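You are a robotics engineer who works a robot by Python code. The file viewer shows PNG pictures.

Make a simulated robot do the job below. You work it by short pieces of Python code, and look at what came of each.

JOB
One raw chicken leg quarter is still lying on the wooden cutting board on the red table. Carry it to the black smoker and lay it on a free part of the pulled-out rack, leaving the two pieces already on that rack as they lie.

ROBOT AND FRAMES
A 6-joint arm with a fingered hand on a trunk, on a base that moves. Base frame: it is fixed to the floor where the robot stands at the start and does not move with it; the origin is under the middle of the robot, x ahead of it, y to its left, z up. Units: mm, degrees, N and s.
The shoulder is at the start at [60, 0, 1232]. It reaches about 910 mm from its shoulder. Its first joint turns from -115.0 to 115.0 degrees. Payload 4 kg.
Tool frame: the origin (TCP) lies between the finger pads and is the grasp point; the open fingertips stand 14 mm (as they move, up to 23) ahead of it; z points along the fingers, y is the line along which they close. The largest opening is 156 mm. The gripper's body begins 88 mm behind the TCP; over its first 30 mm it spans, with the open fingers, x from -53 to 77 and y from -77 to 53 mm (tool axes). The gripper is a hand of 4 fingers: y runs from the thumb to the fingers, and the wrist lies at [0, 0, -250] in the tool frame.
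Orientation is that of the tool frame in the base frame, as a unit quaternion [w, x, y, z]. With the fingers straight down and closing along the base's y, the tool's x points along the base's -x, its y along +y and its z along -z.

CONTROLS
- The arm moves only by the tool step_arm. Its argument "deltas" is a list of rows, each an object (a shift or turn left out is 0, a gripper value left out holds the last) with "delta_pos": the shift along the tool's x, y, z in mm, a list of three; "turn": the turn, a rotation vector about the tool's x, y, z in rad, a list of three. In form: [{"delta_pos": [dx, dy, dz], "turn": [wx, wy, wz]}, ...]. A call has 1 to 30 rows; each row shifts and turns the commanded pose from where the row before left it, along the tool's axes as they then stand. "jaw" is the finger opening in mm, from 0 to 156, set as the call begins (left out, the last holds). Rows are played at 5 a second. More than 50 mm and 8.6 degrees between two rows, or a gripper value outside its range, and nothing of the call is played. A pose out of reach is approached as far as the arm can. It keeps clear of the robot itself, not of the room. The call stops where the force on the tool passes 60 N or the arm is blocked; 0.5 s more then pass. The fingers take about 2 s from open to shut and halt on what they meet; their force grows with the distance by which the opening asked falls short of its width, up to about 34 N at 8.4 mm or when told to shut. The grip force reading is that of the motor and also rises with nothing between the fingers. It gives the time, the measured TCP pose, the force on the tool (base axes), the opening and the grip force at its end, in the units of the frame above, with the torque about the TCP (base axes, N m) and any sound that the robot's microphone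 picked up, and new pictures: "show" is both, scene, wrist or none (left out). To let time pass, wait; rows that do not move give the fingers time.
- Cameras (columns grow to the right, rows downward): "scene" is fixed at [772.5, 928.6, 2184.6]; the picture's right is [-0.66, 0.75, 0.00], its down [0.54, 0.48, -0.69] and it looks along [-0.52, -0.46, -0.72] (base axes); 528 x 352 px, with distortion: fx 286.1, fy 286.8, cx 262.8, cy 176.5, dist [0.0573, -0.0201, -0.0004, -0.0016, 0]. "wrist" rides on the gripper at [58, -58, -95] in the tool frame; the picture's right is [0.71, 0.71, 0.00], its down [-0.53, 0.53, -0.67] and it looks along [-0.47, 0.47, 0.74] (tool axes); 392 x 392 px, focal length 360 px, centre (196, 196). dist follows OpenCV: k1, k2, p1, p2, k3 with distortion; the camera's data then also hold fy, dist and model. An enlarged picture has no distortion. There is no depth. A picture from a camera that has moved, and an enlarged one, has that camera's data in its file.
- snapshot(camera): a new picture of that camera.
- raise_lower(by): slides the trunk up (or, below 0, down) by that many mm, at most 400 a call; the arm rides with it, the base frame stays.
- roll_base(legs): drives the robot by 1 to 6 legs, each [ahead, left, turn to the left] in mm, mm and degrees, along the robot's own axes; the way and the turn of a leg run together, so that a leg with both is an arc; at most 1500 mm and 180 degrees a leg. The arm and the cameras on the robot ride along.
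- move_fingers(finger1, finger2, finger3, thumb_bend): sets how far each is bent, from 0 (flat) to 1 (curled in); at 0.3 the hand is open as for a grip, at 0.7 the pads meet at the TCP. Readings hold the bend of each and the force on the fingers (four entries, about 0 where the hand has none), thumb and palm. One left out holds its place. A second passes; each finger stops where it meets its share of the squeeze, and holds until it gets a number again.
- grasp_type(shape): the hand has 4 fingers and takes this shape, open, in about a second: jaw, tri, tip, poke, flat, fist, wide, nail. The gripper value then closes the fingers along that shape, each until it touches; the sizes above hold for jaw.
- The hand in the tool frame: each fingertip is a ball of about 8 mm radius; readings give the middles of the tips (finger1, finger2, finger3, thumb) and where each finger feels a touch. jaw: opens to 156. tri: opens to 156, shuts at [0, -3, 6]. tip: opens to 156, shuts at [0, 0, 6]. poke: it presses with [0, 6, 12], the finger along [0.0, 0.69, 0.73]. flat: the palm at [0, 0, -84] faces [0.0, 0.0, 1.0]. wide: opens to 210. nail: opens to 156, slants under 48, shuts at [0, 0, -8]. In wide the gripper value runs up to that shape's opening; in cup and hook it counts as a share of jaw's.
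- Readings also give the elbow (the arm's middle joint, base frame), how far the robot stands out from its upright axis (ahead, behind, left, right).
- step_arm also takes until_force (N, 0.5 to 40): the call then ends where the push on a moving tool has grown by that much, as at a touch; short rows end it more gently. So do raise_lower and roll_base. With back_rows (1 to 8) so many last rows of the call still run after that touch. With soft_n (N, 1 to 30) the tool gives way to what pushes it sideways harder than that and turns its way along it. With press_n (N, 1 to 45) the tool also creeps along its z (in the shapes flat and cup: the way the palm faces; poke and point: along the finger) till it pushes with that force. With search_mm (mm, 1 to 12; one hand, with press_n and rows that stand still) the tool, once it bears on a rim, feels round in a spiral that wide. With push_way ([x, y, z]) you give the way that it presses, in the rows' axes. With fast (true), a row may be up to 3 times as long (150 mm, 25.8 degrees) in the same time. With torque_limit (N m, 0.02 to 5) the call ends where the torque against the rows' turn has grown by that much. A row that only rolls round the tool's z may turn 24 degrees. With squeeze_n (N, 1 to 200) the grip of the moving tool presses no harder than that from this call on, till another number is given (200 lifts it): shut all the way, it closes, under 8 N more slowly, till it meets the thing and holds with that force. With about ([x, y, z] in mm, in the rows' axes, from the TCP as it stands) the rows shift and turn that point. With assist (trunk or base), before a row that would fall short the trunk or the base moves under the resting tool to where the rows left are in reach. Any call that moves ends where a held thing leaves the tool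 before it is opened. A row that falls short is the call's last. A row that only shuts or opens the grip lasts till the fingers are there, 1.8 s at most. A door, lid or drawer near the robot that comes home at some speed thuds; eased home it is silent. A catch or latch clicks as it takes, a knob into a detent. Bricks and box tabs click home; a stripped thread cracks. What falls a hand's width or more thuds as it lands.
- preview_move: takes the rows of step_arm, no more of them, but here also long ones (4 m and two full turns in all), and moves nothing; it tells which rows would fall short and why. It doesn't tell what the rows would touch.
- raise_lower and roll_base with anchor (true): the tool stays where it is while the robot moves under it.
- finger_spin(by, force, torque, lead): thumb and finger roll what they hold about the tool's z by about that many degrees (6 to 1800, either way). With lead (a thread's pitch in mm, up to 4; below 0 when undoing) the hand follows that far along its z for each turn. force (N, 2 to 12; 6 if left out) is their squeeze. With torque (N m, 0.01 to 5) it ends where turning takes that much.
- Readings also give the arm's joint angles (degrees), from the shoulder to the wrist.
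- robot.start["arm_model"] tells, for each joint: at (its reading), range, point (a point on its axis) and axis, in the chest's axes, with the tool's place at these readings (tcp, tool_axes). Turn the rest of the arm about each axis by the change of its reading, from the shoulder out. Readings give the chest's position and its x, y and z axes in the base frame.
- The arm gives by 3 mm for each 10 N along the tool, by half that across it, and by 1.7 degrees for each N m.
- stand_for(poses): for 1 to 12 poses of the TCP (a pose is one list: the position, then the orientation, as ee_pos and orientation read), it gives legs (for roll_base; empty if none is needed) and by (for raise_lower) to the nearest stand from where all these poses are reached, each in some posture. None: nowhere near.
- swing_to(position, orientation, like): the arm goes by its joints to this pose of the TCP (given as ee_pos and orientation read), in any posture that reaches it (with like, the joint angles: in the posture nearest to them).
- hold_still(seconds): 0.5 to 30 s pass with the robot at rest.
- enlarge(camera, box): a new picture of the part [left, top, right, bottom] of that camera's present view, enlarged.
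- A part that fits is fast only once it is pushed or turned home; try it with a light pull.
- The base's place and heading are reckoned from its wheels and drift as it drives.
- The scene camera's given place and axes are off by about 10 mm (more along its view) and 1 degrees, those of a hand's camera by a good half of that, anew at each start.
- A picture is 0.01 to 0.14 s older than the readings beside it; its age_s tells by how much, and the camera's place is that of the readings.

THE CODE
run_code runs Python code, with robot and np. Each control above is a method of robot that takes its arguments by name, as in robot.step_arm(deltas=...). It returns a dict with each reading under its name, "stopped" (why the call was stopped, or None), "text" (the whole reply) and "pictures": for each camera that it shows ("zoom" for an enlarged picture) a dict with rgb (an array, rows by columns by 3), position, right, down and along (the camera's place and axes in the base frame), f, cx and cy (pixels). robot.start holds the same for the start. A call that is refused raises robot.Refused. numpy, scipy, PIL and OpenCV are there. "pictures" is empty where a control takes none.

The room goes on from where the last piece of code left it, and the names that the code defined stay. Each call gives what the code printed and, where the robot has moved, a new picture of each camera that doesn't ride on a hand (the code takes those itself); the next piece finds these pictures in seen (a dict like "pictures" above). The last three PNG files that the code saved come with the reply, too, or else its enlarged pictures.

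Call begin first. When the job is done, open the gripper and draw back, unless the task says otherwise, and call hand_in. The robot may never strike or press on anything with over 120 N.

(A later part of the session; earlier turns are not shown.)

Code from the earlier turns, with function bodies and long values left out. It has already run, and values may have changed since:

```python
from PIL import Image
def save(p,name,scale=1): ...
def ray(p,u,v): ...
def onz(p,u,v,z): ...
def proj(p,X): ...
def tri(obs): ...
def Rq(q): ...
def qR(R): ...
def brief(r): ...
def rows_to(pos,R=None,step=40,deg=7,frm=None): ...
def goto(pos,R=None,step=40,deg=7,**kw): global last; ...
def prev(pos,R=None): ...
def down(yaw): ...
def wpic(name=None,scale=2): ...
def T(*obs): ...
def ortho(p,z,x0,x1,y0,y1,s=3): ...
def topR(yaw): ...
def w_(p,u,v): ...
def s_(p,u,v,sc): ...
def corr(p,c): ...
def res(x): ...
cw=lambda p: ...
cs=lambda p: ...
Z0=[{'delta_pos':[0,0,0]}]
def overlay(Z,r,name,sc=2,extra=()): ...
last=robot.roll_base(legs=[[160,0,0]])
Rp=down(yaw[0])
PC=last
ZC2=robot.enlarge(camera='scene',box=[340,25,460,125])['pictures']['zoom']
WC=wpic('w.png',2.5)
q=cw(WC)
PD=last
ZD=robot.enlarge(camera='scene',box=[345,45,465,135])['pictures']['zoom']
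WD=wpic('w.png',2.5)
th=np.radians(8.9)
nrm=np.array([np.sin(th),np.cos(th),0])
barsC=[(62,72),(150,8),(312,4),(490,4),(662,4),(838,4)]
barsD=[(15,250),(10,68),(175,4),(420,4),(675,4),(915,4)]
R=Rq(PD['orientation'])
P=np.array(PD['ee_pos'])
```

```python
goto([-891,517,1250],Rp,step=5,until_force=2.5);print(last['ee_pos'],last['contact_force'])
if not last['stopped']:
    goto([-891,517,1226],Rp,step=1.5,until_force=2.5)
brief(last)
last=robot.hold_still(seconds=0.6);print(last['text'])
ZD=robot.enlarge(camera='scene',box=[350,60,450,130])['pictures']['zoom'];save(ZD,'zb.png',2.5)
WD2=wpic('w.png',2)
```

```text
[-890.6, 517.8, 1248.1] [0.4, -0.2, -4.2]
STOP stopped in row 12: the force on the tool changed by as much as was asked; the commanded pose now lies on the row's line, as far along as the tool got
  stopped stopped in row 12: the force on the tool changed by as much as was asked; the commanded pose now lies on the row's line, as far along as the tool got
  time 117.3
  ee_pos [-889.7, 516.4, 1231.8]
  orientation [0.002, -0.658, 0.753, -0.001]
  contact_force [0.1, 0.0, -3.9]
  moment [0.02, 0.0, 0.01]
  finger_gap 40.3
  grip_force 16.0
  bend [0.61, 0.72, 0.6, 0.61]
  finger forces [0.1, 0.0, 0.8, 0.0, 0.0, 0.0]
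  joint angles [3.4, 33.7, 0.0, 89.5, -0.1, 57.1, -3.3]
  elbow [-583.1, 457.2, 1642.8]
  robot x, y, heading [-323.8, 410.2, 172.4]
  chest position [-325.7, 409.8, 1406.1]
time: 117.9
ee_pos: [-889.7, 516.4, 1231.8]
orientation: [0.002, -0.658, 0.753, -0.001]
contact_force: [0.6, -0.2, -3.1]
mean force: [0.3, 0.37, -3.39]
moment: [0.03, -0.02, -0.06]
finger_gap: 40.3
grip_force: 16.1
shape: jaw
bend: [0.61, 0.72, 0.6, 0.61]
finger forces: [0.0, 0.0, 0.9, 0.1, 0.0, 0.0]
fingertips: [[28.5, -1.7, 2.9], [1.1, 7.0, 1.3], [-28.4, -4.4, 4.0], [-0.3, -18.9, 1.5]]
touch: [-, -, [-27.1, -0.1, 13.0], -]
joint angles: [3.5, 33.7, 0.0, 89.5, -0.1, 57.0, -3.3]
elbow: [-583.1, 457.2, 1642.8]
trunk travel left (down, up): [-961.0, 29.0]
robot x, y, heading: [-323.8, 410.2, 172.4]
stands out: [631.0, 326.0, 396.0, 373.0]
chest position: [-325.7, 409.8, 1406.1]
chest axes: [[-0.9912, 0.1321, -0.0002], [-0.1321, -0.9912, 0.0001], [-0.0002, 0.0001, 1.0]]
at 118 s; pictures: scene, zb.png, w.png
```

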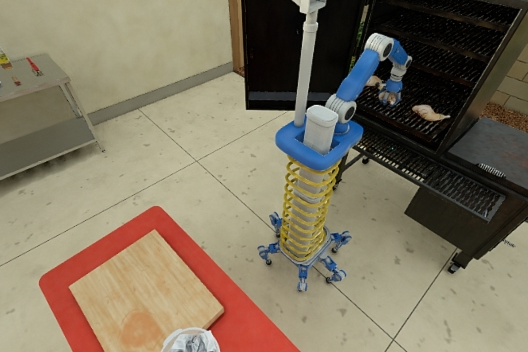

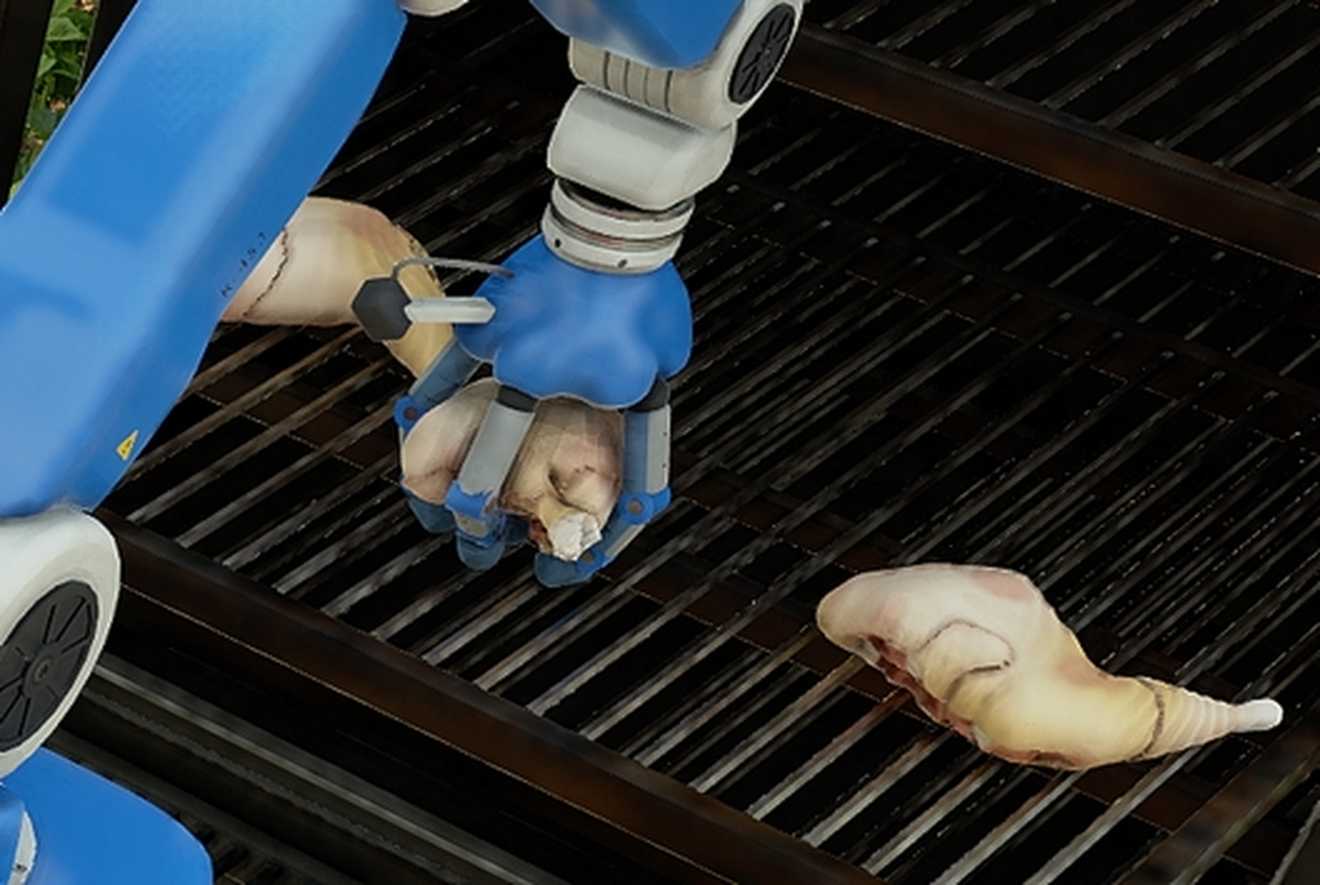

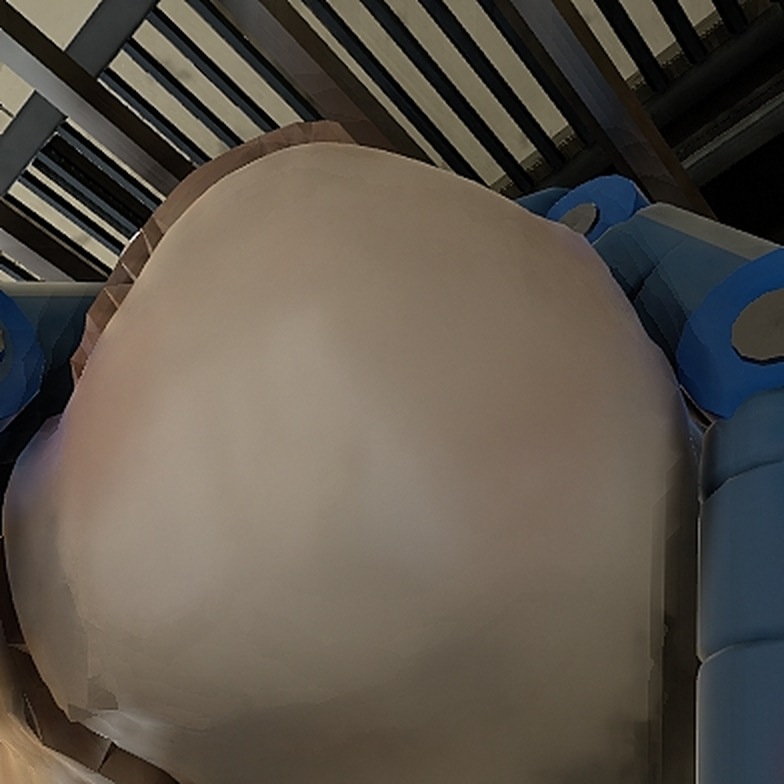

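```python
goto([-890,517,1237],Rp,step=2);print(last['ee_pos'])
for j in (55,70,85,100):
    last=robot.step_arm(deltas=Z0*4,jaw=j)
    print(j,last['stopped'],last['ee_pos'],last['finger_gap'],last['grip_force'],last.get('mean force'),last['finger forces'],last['fingertips'],last.get('sound'))
    if last['stopped'] or max(last['finger forces'])>5: break
ZD=robot.enlarge(camera='scene',box=[350,60,450,130])['pictures']['zoom'];save(ZD,'zb.png',2.5)
WD2=wpic('w.png',2)
```

```text
[-890.4, 518.7, 1237.4]
55 None [-890.4, 519.1, 1237.6] 51.0 0.7 [-0.08, 0.13, -1.24] [0.0, 0.1, 0.1, 0.0, 0.1, 0.0] [[41.9, -2.2, 6.6], [0.2, 33.0, 6.7], [-44.5, -1.5, 7.6], [0.0, -30.7, 6.5]] None
70 None [-890.5, 518.9, 1237.5] 58.3 2.6 [0.13, -0.01, -1.44] [0.0, 0.0, 0.0, 0.0, 0.0, 0.0] [[41.3, -2.0, 5.9], [-0.7, 33.5, 5.3], [-43.1, -1.7, 6.4], [0.2, -30.3, 4.6]] None
85 None [-890.4, 518.9, 1237.5] 85.7 0.0 [0.0, 0.12, -4.04] [0.0, 0.1, 0.0, 0.0, 0.0, 0.0] [[51.1, 0.5, 6.4], [0.3, 51.1, 6.0], [-50.0, -0.1, 6.0], [0.5, -50.7, 5.7]] None
100 None [-891.5, 518.4, 1237.0] 100.4 0.1 [-0.1, -0.33, -3.69] [0.0, 0.0, 0.0, 0.0, 0.0, 0.1] [[59.3, -0.2, 5.5], [0.4, 57.6, 5.8], [-58.3, -0.2, 6.0], [0.4, -58.2, 5.8]] None
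at 127 s; pictures: scene, zb.png, w.png
```

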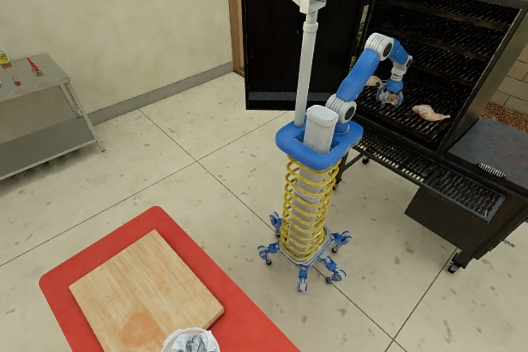

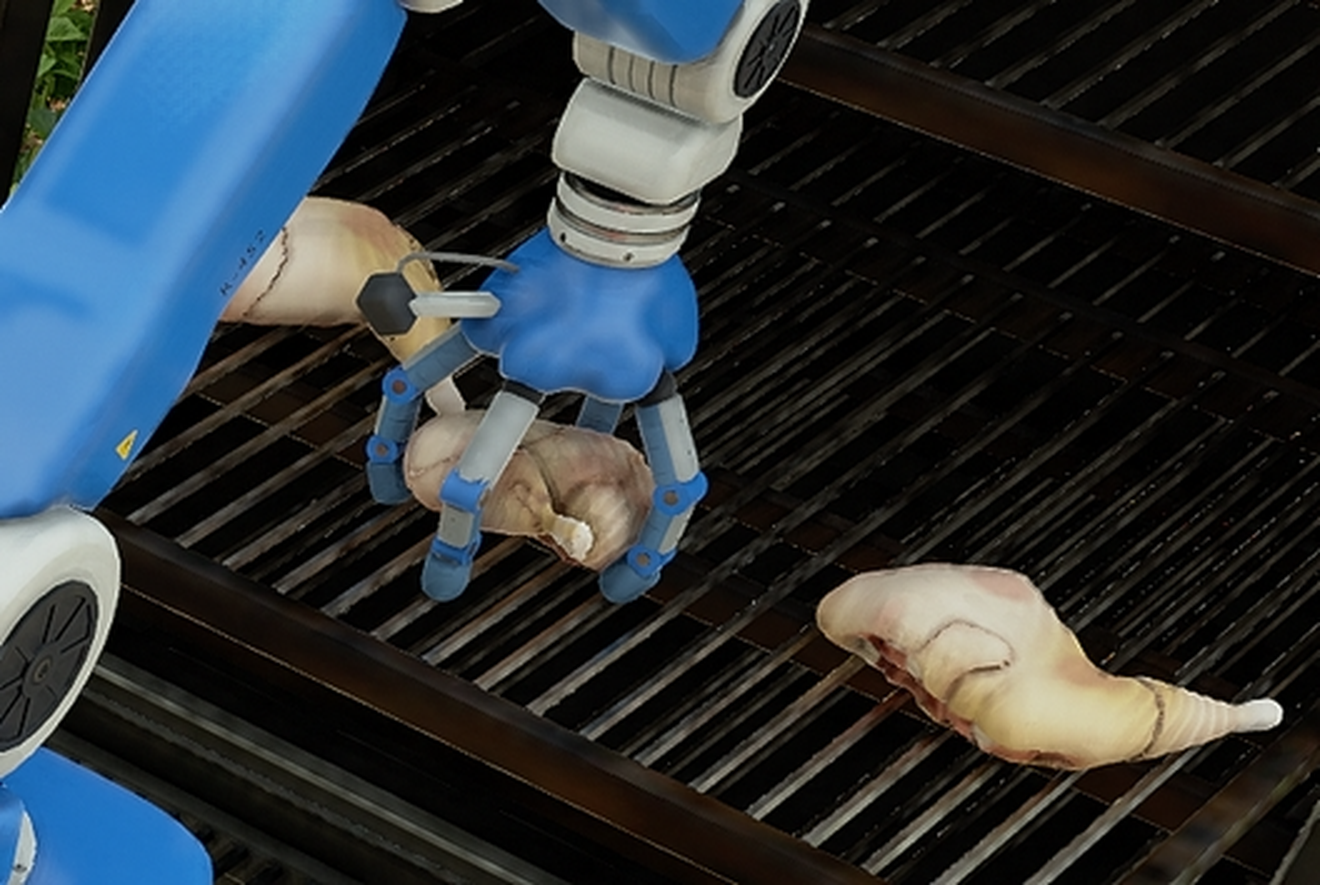

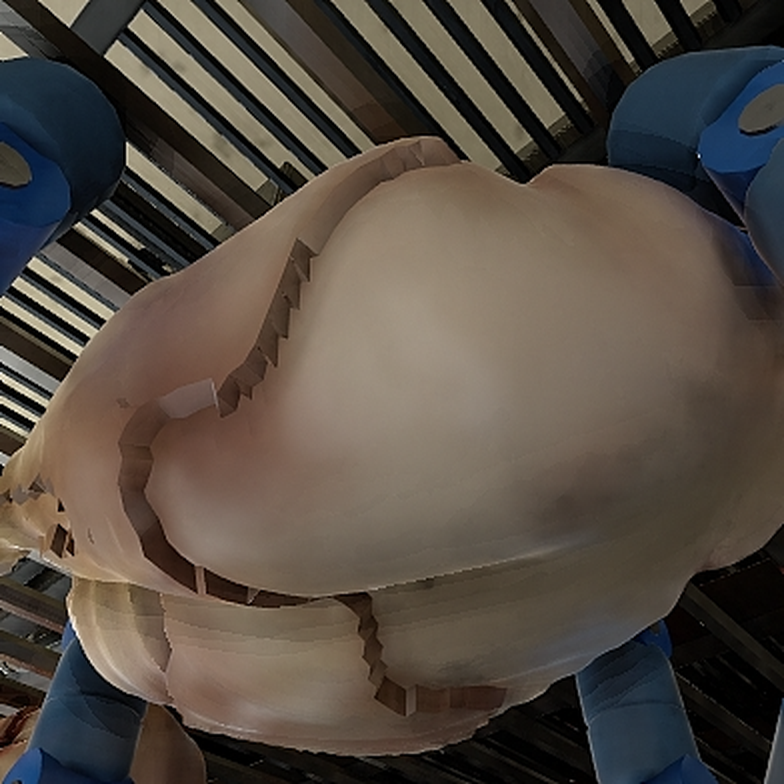

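```python
for j in (110,120,132,144,156):
    last=robot.step_arm(deltas=Z0*4,jaw=j)
    print(j,last['stopped'],last['ee_pos'],last['finger_gap'],last['grip_force'],last.get('mean force'),last['finger forces'],last['fingertips'],last.get('sound'))
    if max(last['finger forces'])>5: break
last=robot.hold_still(seconds=1);print(last['mean force'])
ZD=robot.enlarge(camera='scene',box=[350,60,450,130])['pictures']['zoom'];save(ZD,'zb.png',2.5)
WD2=wpic('w.png',2)
```

```text
110 None [-891.3, 518.4, 1237.2] 110.4 0.1 [0.22, -0.15, -3.07] [0.0, 0.1, 0.1, 0.1, 0.0, 0.0] [[64.4, 0.2, 6.0], [0.1, 62.6, 5.8], [-63.8, -0.5, 5.5], [0.3, -62.0, 5.7]] None
120 None [-891.3, 518.2, 1237.2] 119.2 0.0 [0.12, -0.41, -1.89] [0.1, 0.1, 0.1, 0.0, 0.0, 0.0] [[67.6, -0.3, 5.7], [-0.1, 68.0, 6.5], [-69.1, -0.1, 5.3], [0.7, -67.9, 5.7]] None
132 None [-890.2, 517.5, 1237.4] 132.8 0.1 [0.25, -0.12, -0.3] [0.1, 0.1, 0.1, 0.0, 0.0, 0.1] [[73.9, -0.8, 6.9], [0.2, 73.8, 6.6], [-74.0, 0.2, 5.9], [-0.2, -74.2, 6.0]] None
144 None [-890.1, 517.5, 1237.4] 143.5 0.0 [0.02, 0.14, 0.26] [0.0, 0.0, 0.0, 0.1, 0.0, 0.0] [[79.9, -0.7, 7.4], [0.3, 80.2, 6.9], [-80.4, 0.3, 5.8], [0.6, -79.4, 5.4]] None
156 None [-890.2, 517.5, 1237.4] 155.9 0.1 [0.06, 0.04, 0.07] [0.1, 0.0, 0.0, 0.0, 0.1, 0.1] [[86.4, 0.0, 6.9], [0.7, 85.4, 6.5], [-85.8, 0.0, 6.2], [0.2, -85.7, 6.3]] None
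[0.03, -0.09, -0.08]
at 137 s; pictures: scene, zb.png, w.png
```

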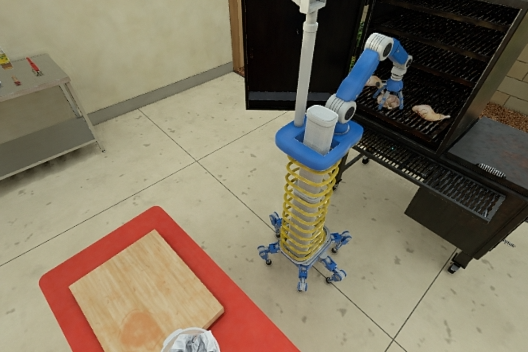

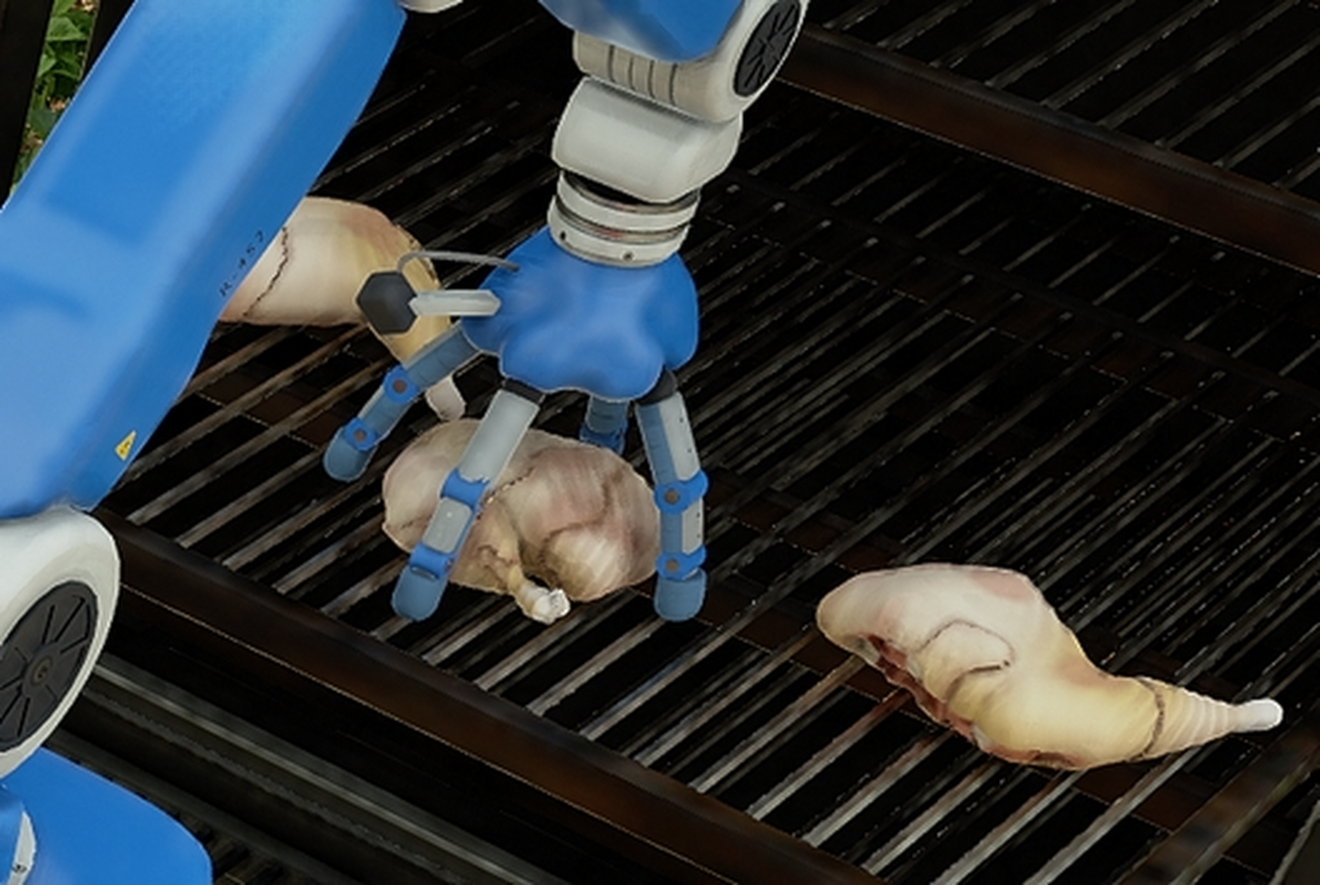

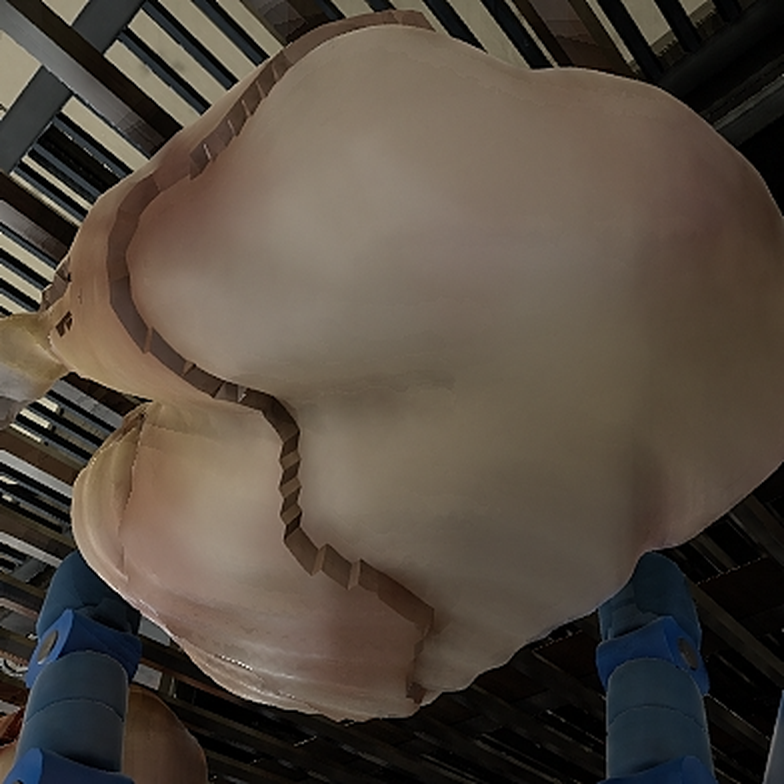

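```python
goto([-890,517,1310],Rp,step=6,until_force=3);print(last['ee_pos'],last['contact_force'])
if not last['stopped']:
    goto([-880,517,1380],Rp,step=15);goto([-740,400,1440],Rp,step=20);brief(last)
last=robot.hold_still(seconds=2)
WE=wpic('w.png',2.5)
ZE=robot.enlarge(camera='scene',box=[320,50,470,150])['pictures']['zoom'];save(ZE,'ze.png',2)
```

```text
[-890.8, 517.5, 1311.1] [-0.1, 0.4, -0.1]
  stopped None
  time 144.4
  ee_pos [-739.9, 398.5, 1440.7]
  orientation [0.002, -0.659, 0.753, 0.0]
  contact_force [0.9, 0.0, 0.4]
  moment [0.03, 0.04, -0.03]
  finger_gap 155.9
  grip_force 0.1
  bend [0.3, 0.3, 0.3, 0.3]
  finger forces [0.1, 0.0, 0.0, 0.1, 0.1, 0.1]
  joint angles [-10.7, -5.9, 0.0, 106.3, -0.1, 79.6, 10.8]
  elbow [-386.1, 418.1, 1717.8]
  robot x, y, heading [-323.8, 410.2, 172.4]
  chest position [-326.2, 409.9, 1406.1]
at 146 s; pictures: scene, w.png, ze.png
```

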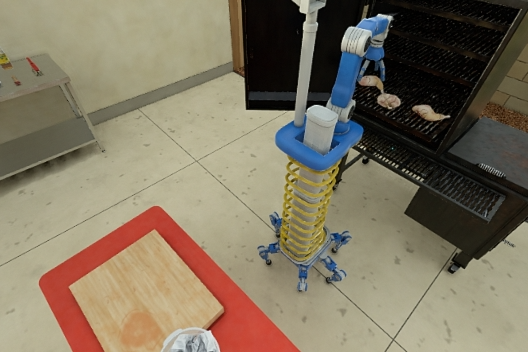

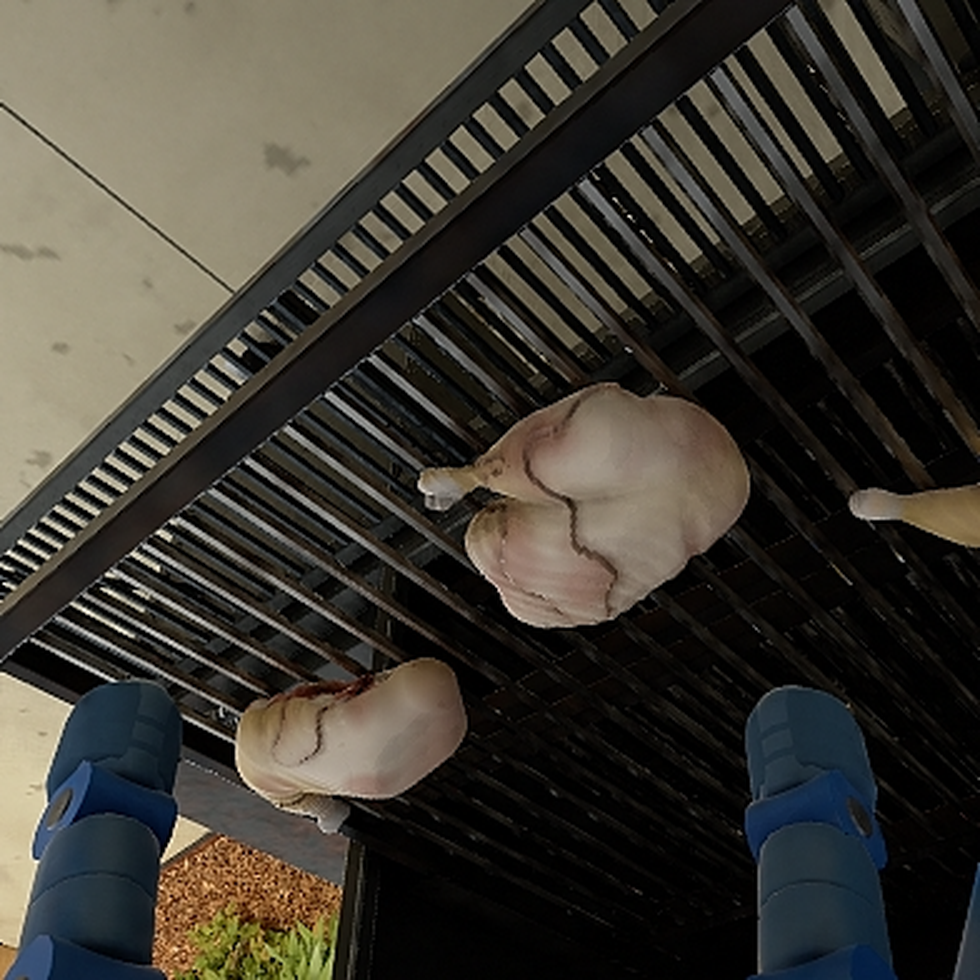

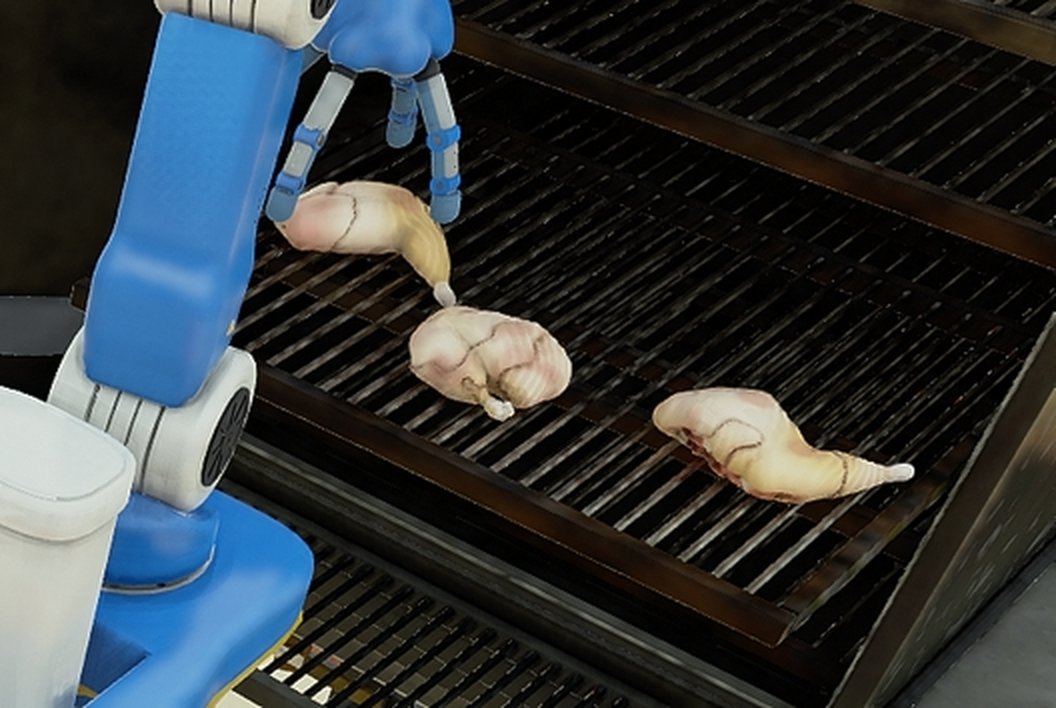

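```python
last=robot.roll_base(legs=[[-180,0,0]]);brief(last)
last=robot.hold_still(seconds=3)
ZF=robot.enlarge(camera='scene',box=[320,50,470,150])['pictures']['zoom'];save(ZF,'zf.png',2)
Image.fromarray(ortho(cw(WE),1235,-1100,-720,350,880,2)).save('o.png')
save(robot.snapshot(camera='scene')['pictures']['scene'],'s.png',2.5)
```

```text
stopped None
  time 150.0
  ee_pos [-564.1, 372.7, 1440.4]
  orientation [0.003, -0.659, 0.753, 0.0]
  contact_force [0.4, -0.7, 0.3]
  moment [0.01, -0.02, 0.02]
  finger_gap 155.9
  grip_force 0.1
  bend [0.3, 0.3, 0.3, 0.3]
  finger forces [0.0, 0.1, 0.1, 0.1, 0.0, 0.0]
  joint angles [-10.7, -5.9, 0.0, 106.4, -0.1, 79.6, 10.8]
  elbow [-210.2, 389.1, 1719.3]
  robot x, y, heading [-146.1, 384.0, 172.5]
  chest position [-151.4, 383.6, 1405.6]
at 153 s; pictures: scene, zf.png, o.png, s.png
```

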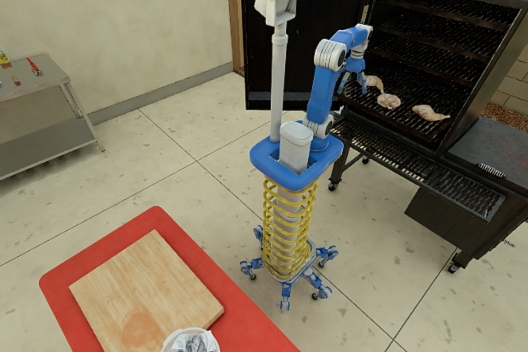

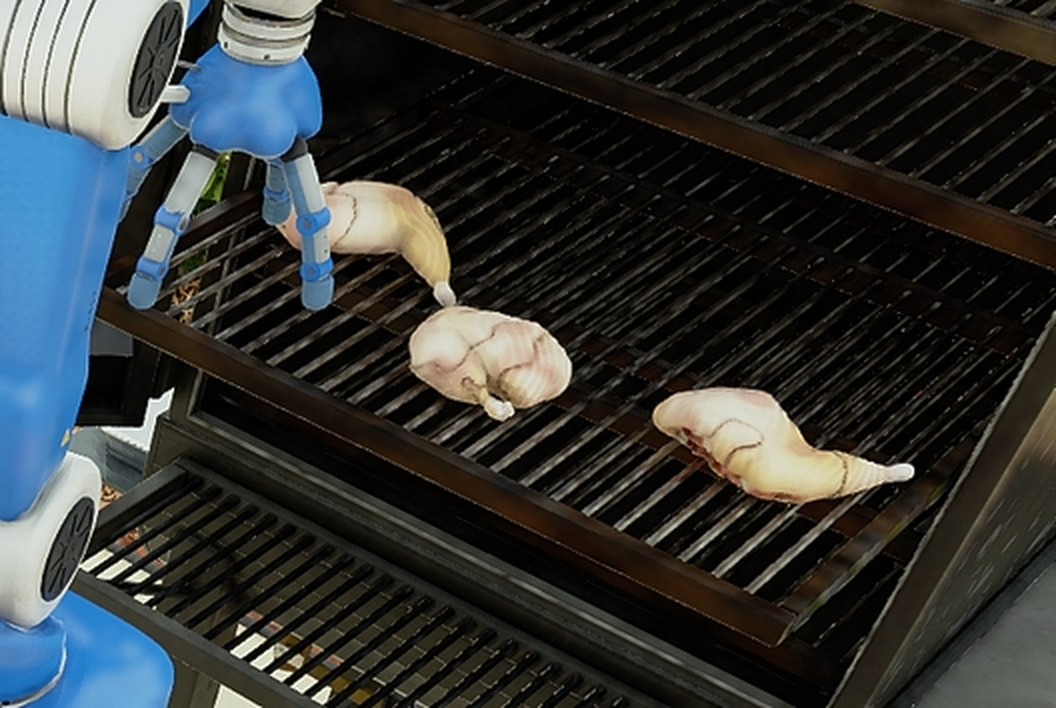

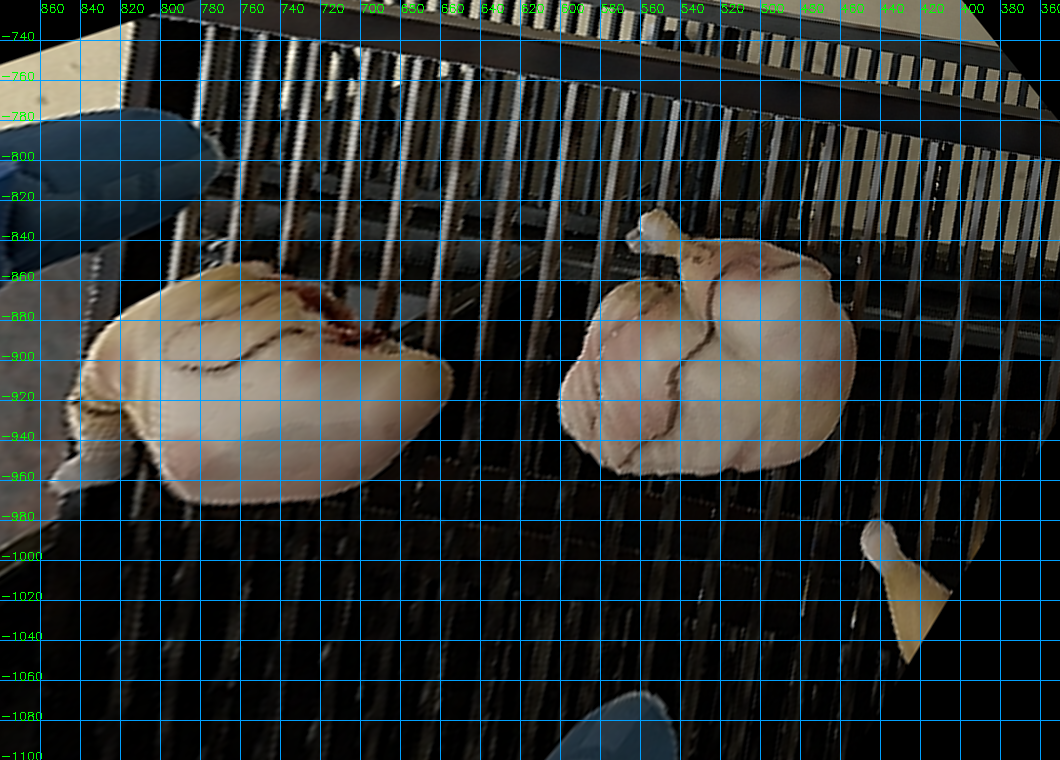

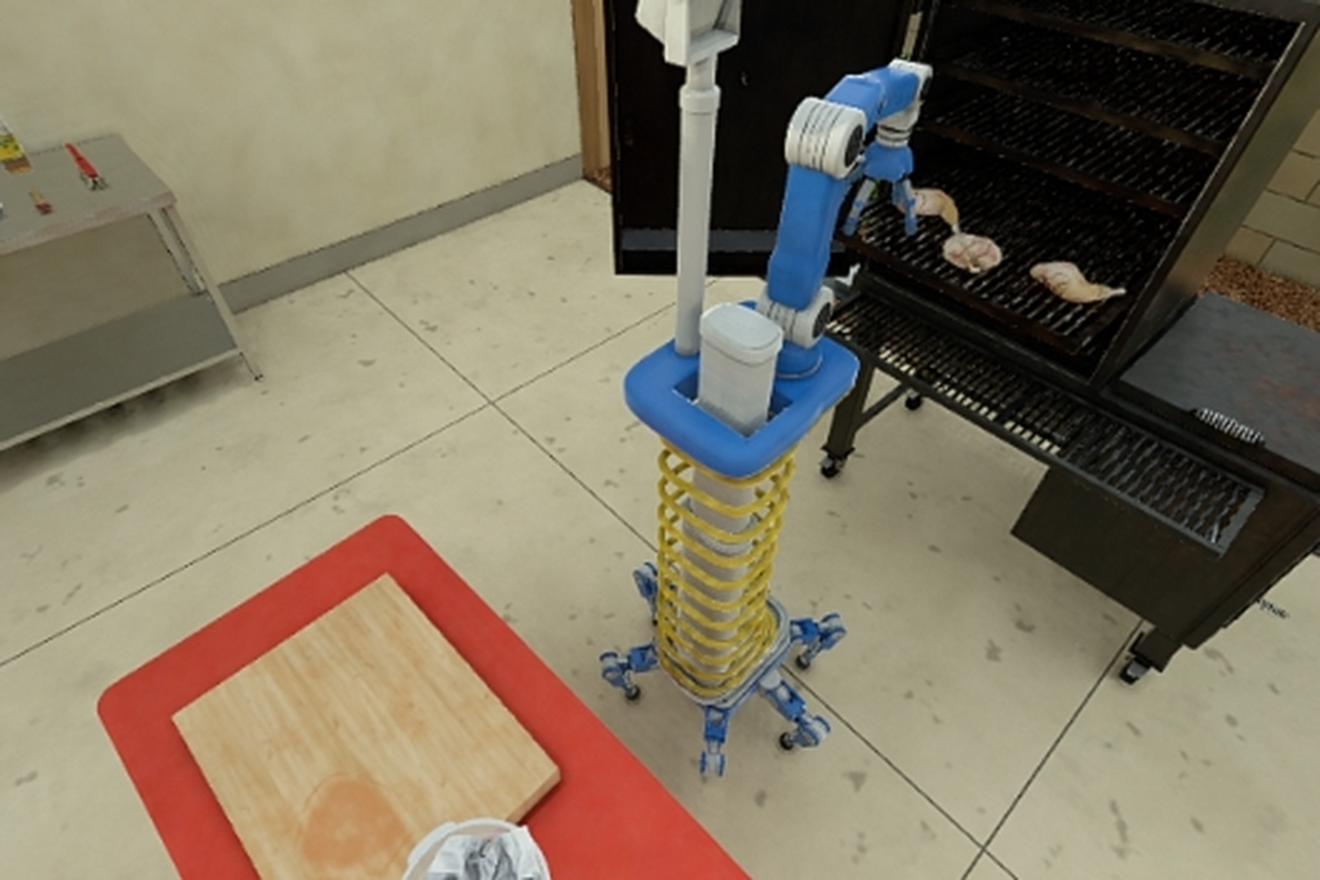

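Request:
hand_in()

```text
Handed in.
```

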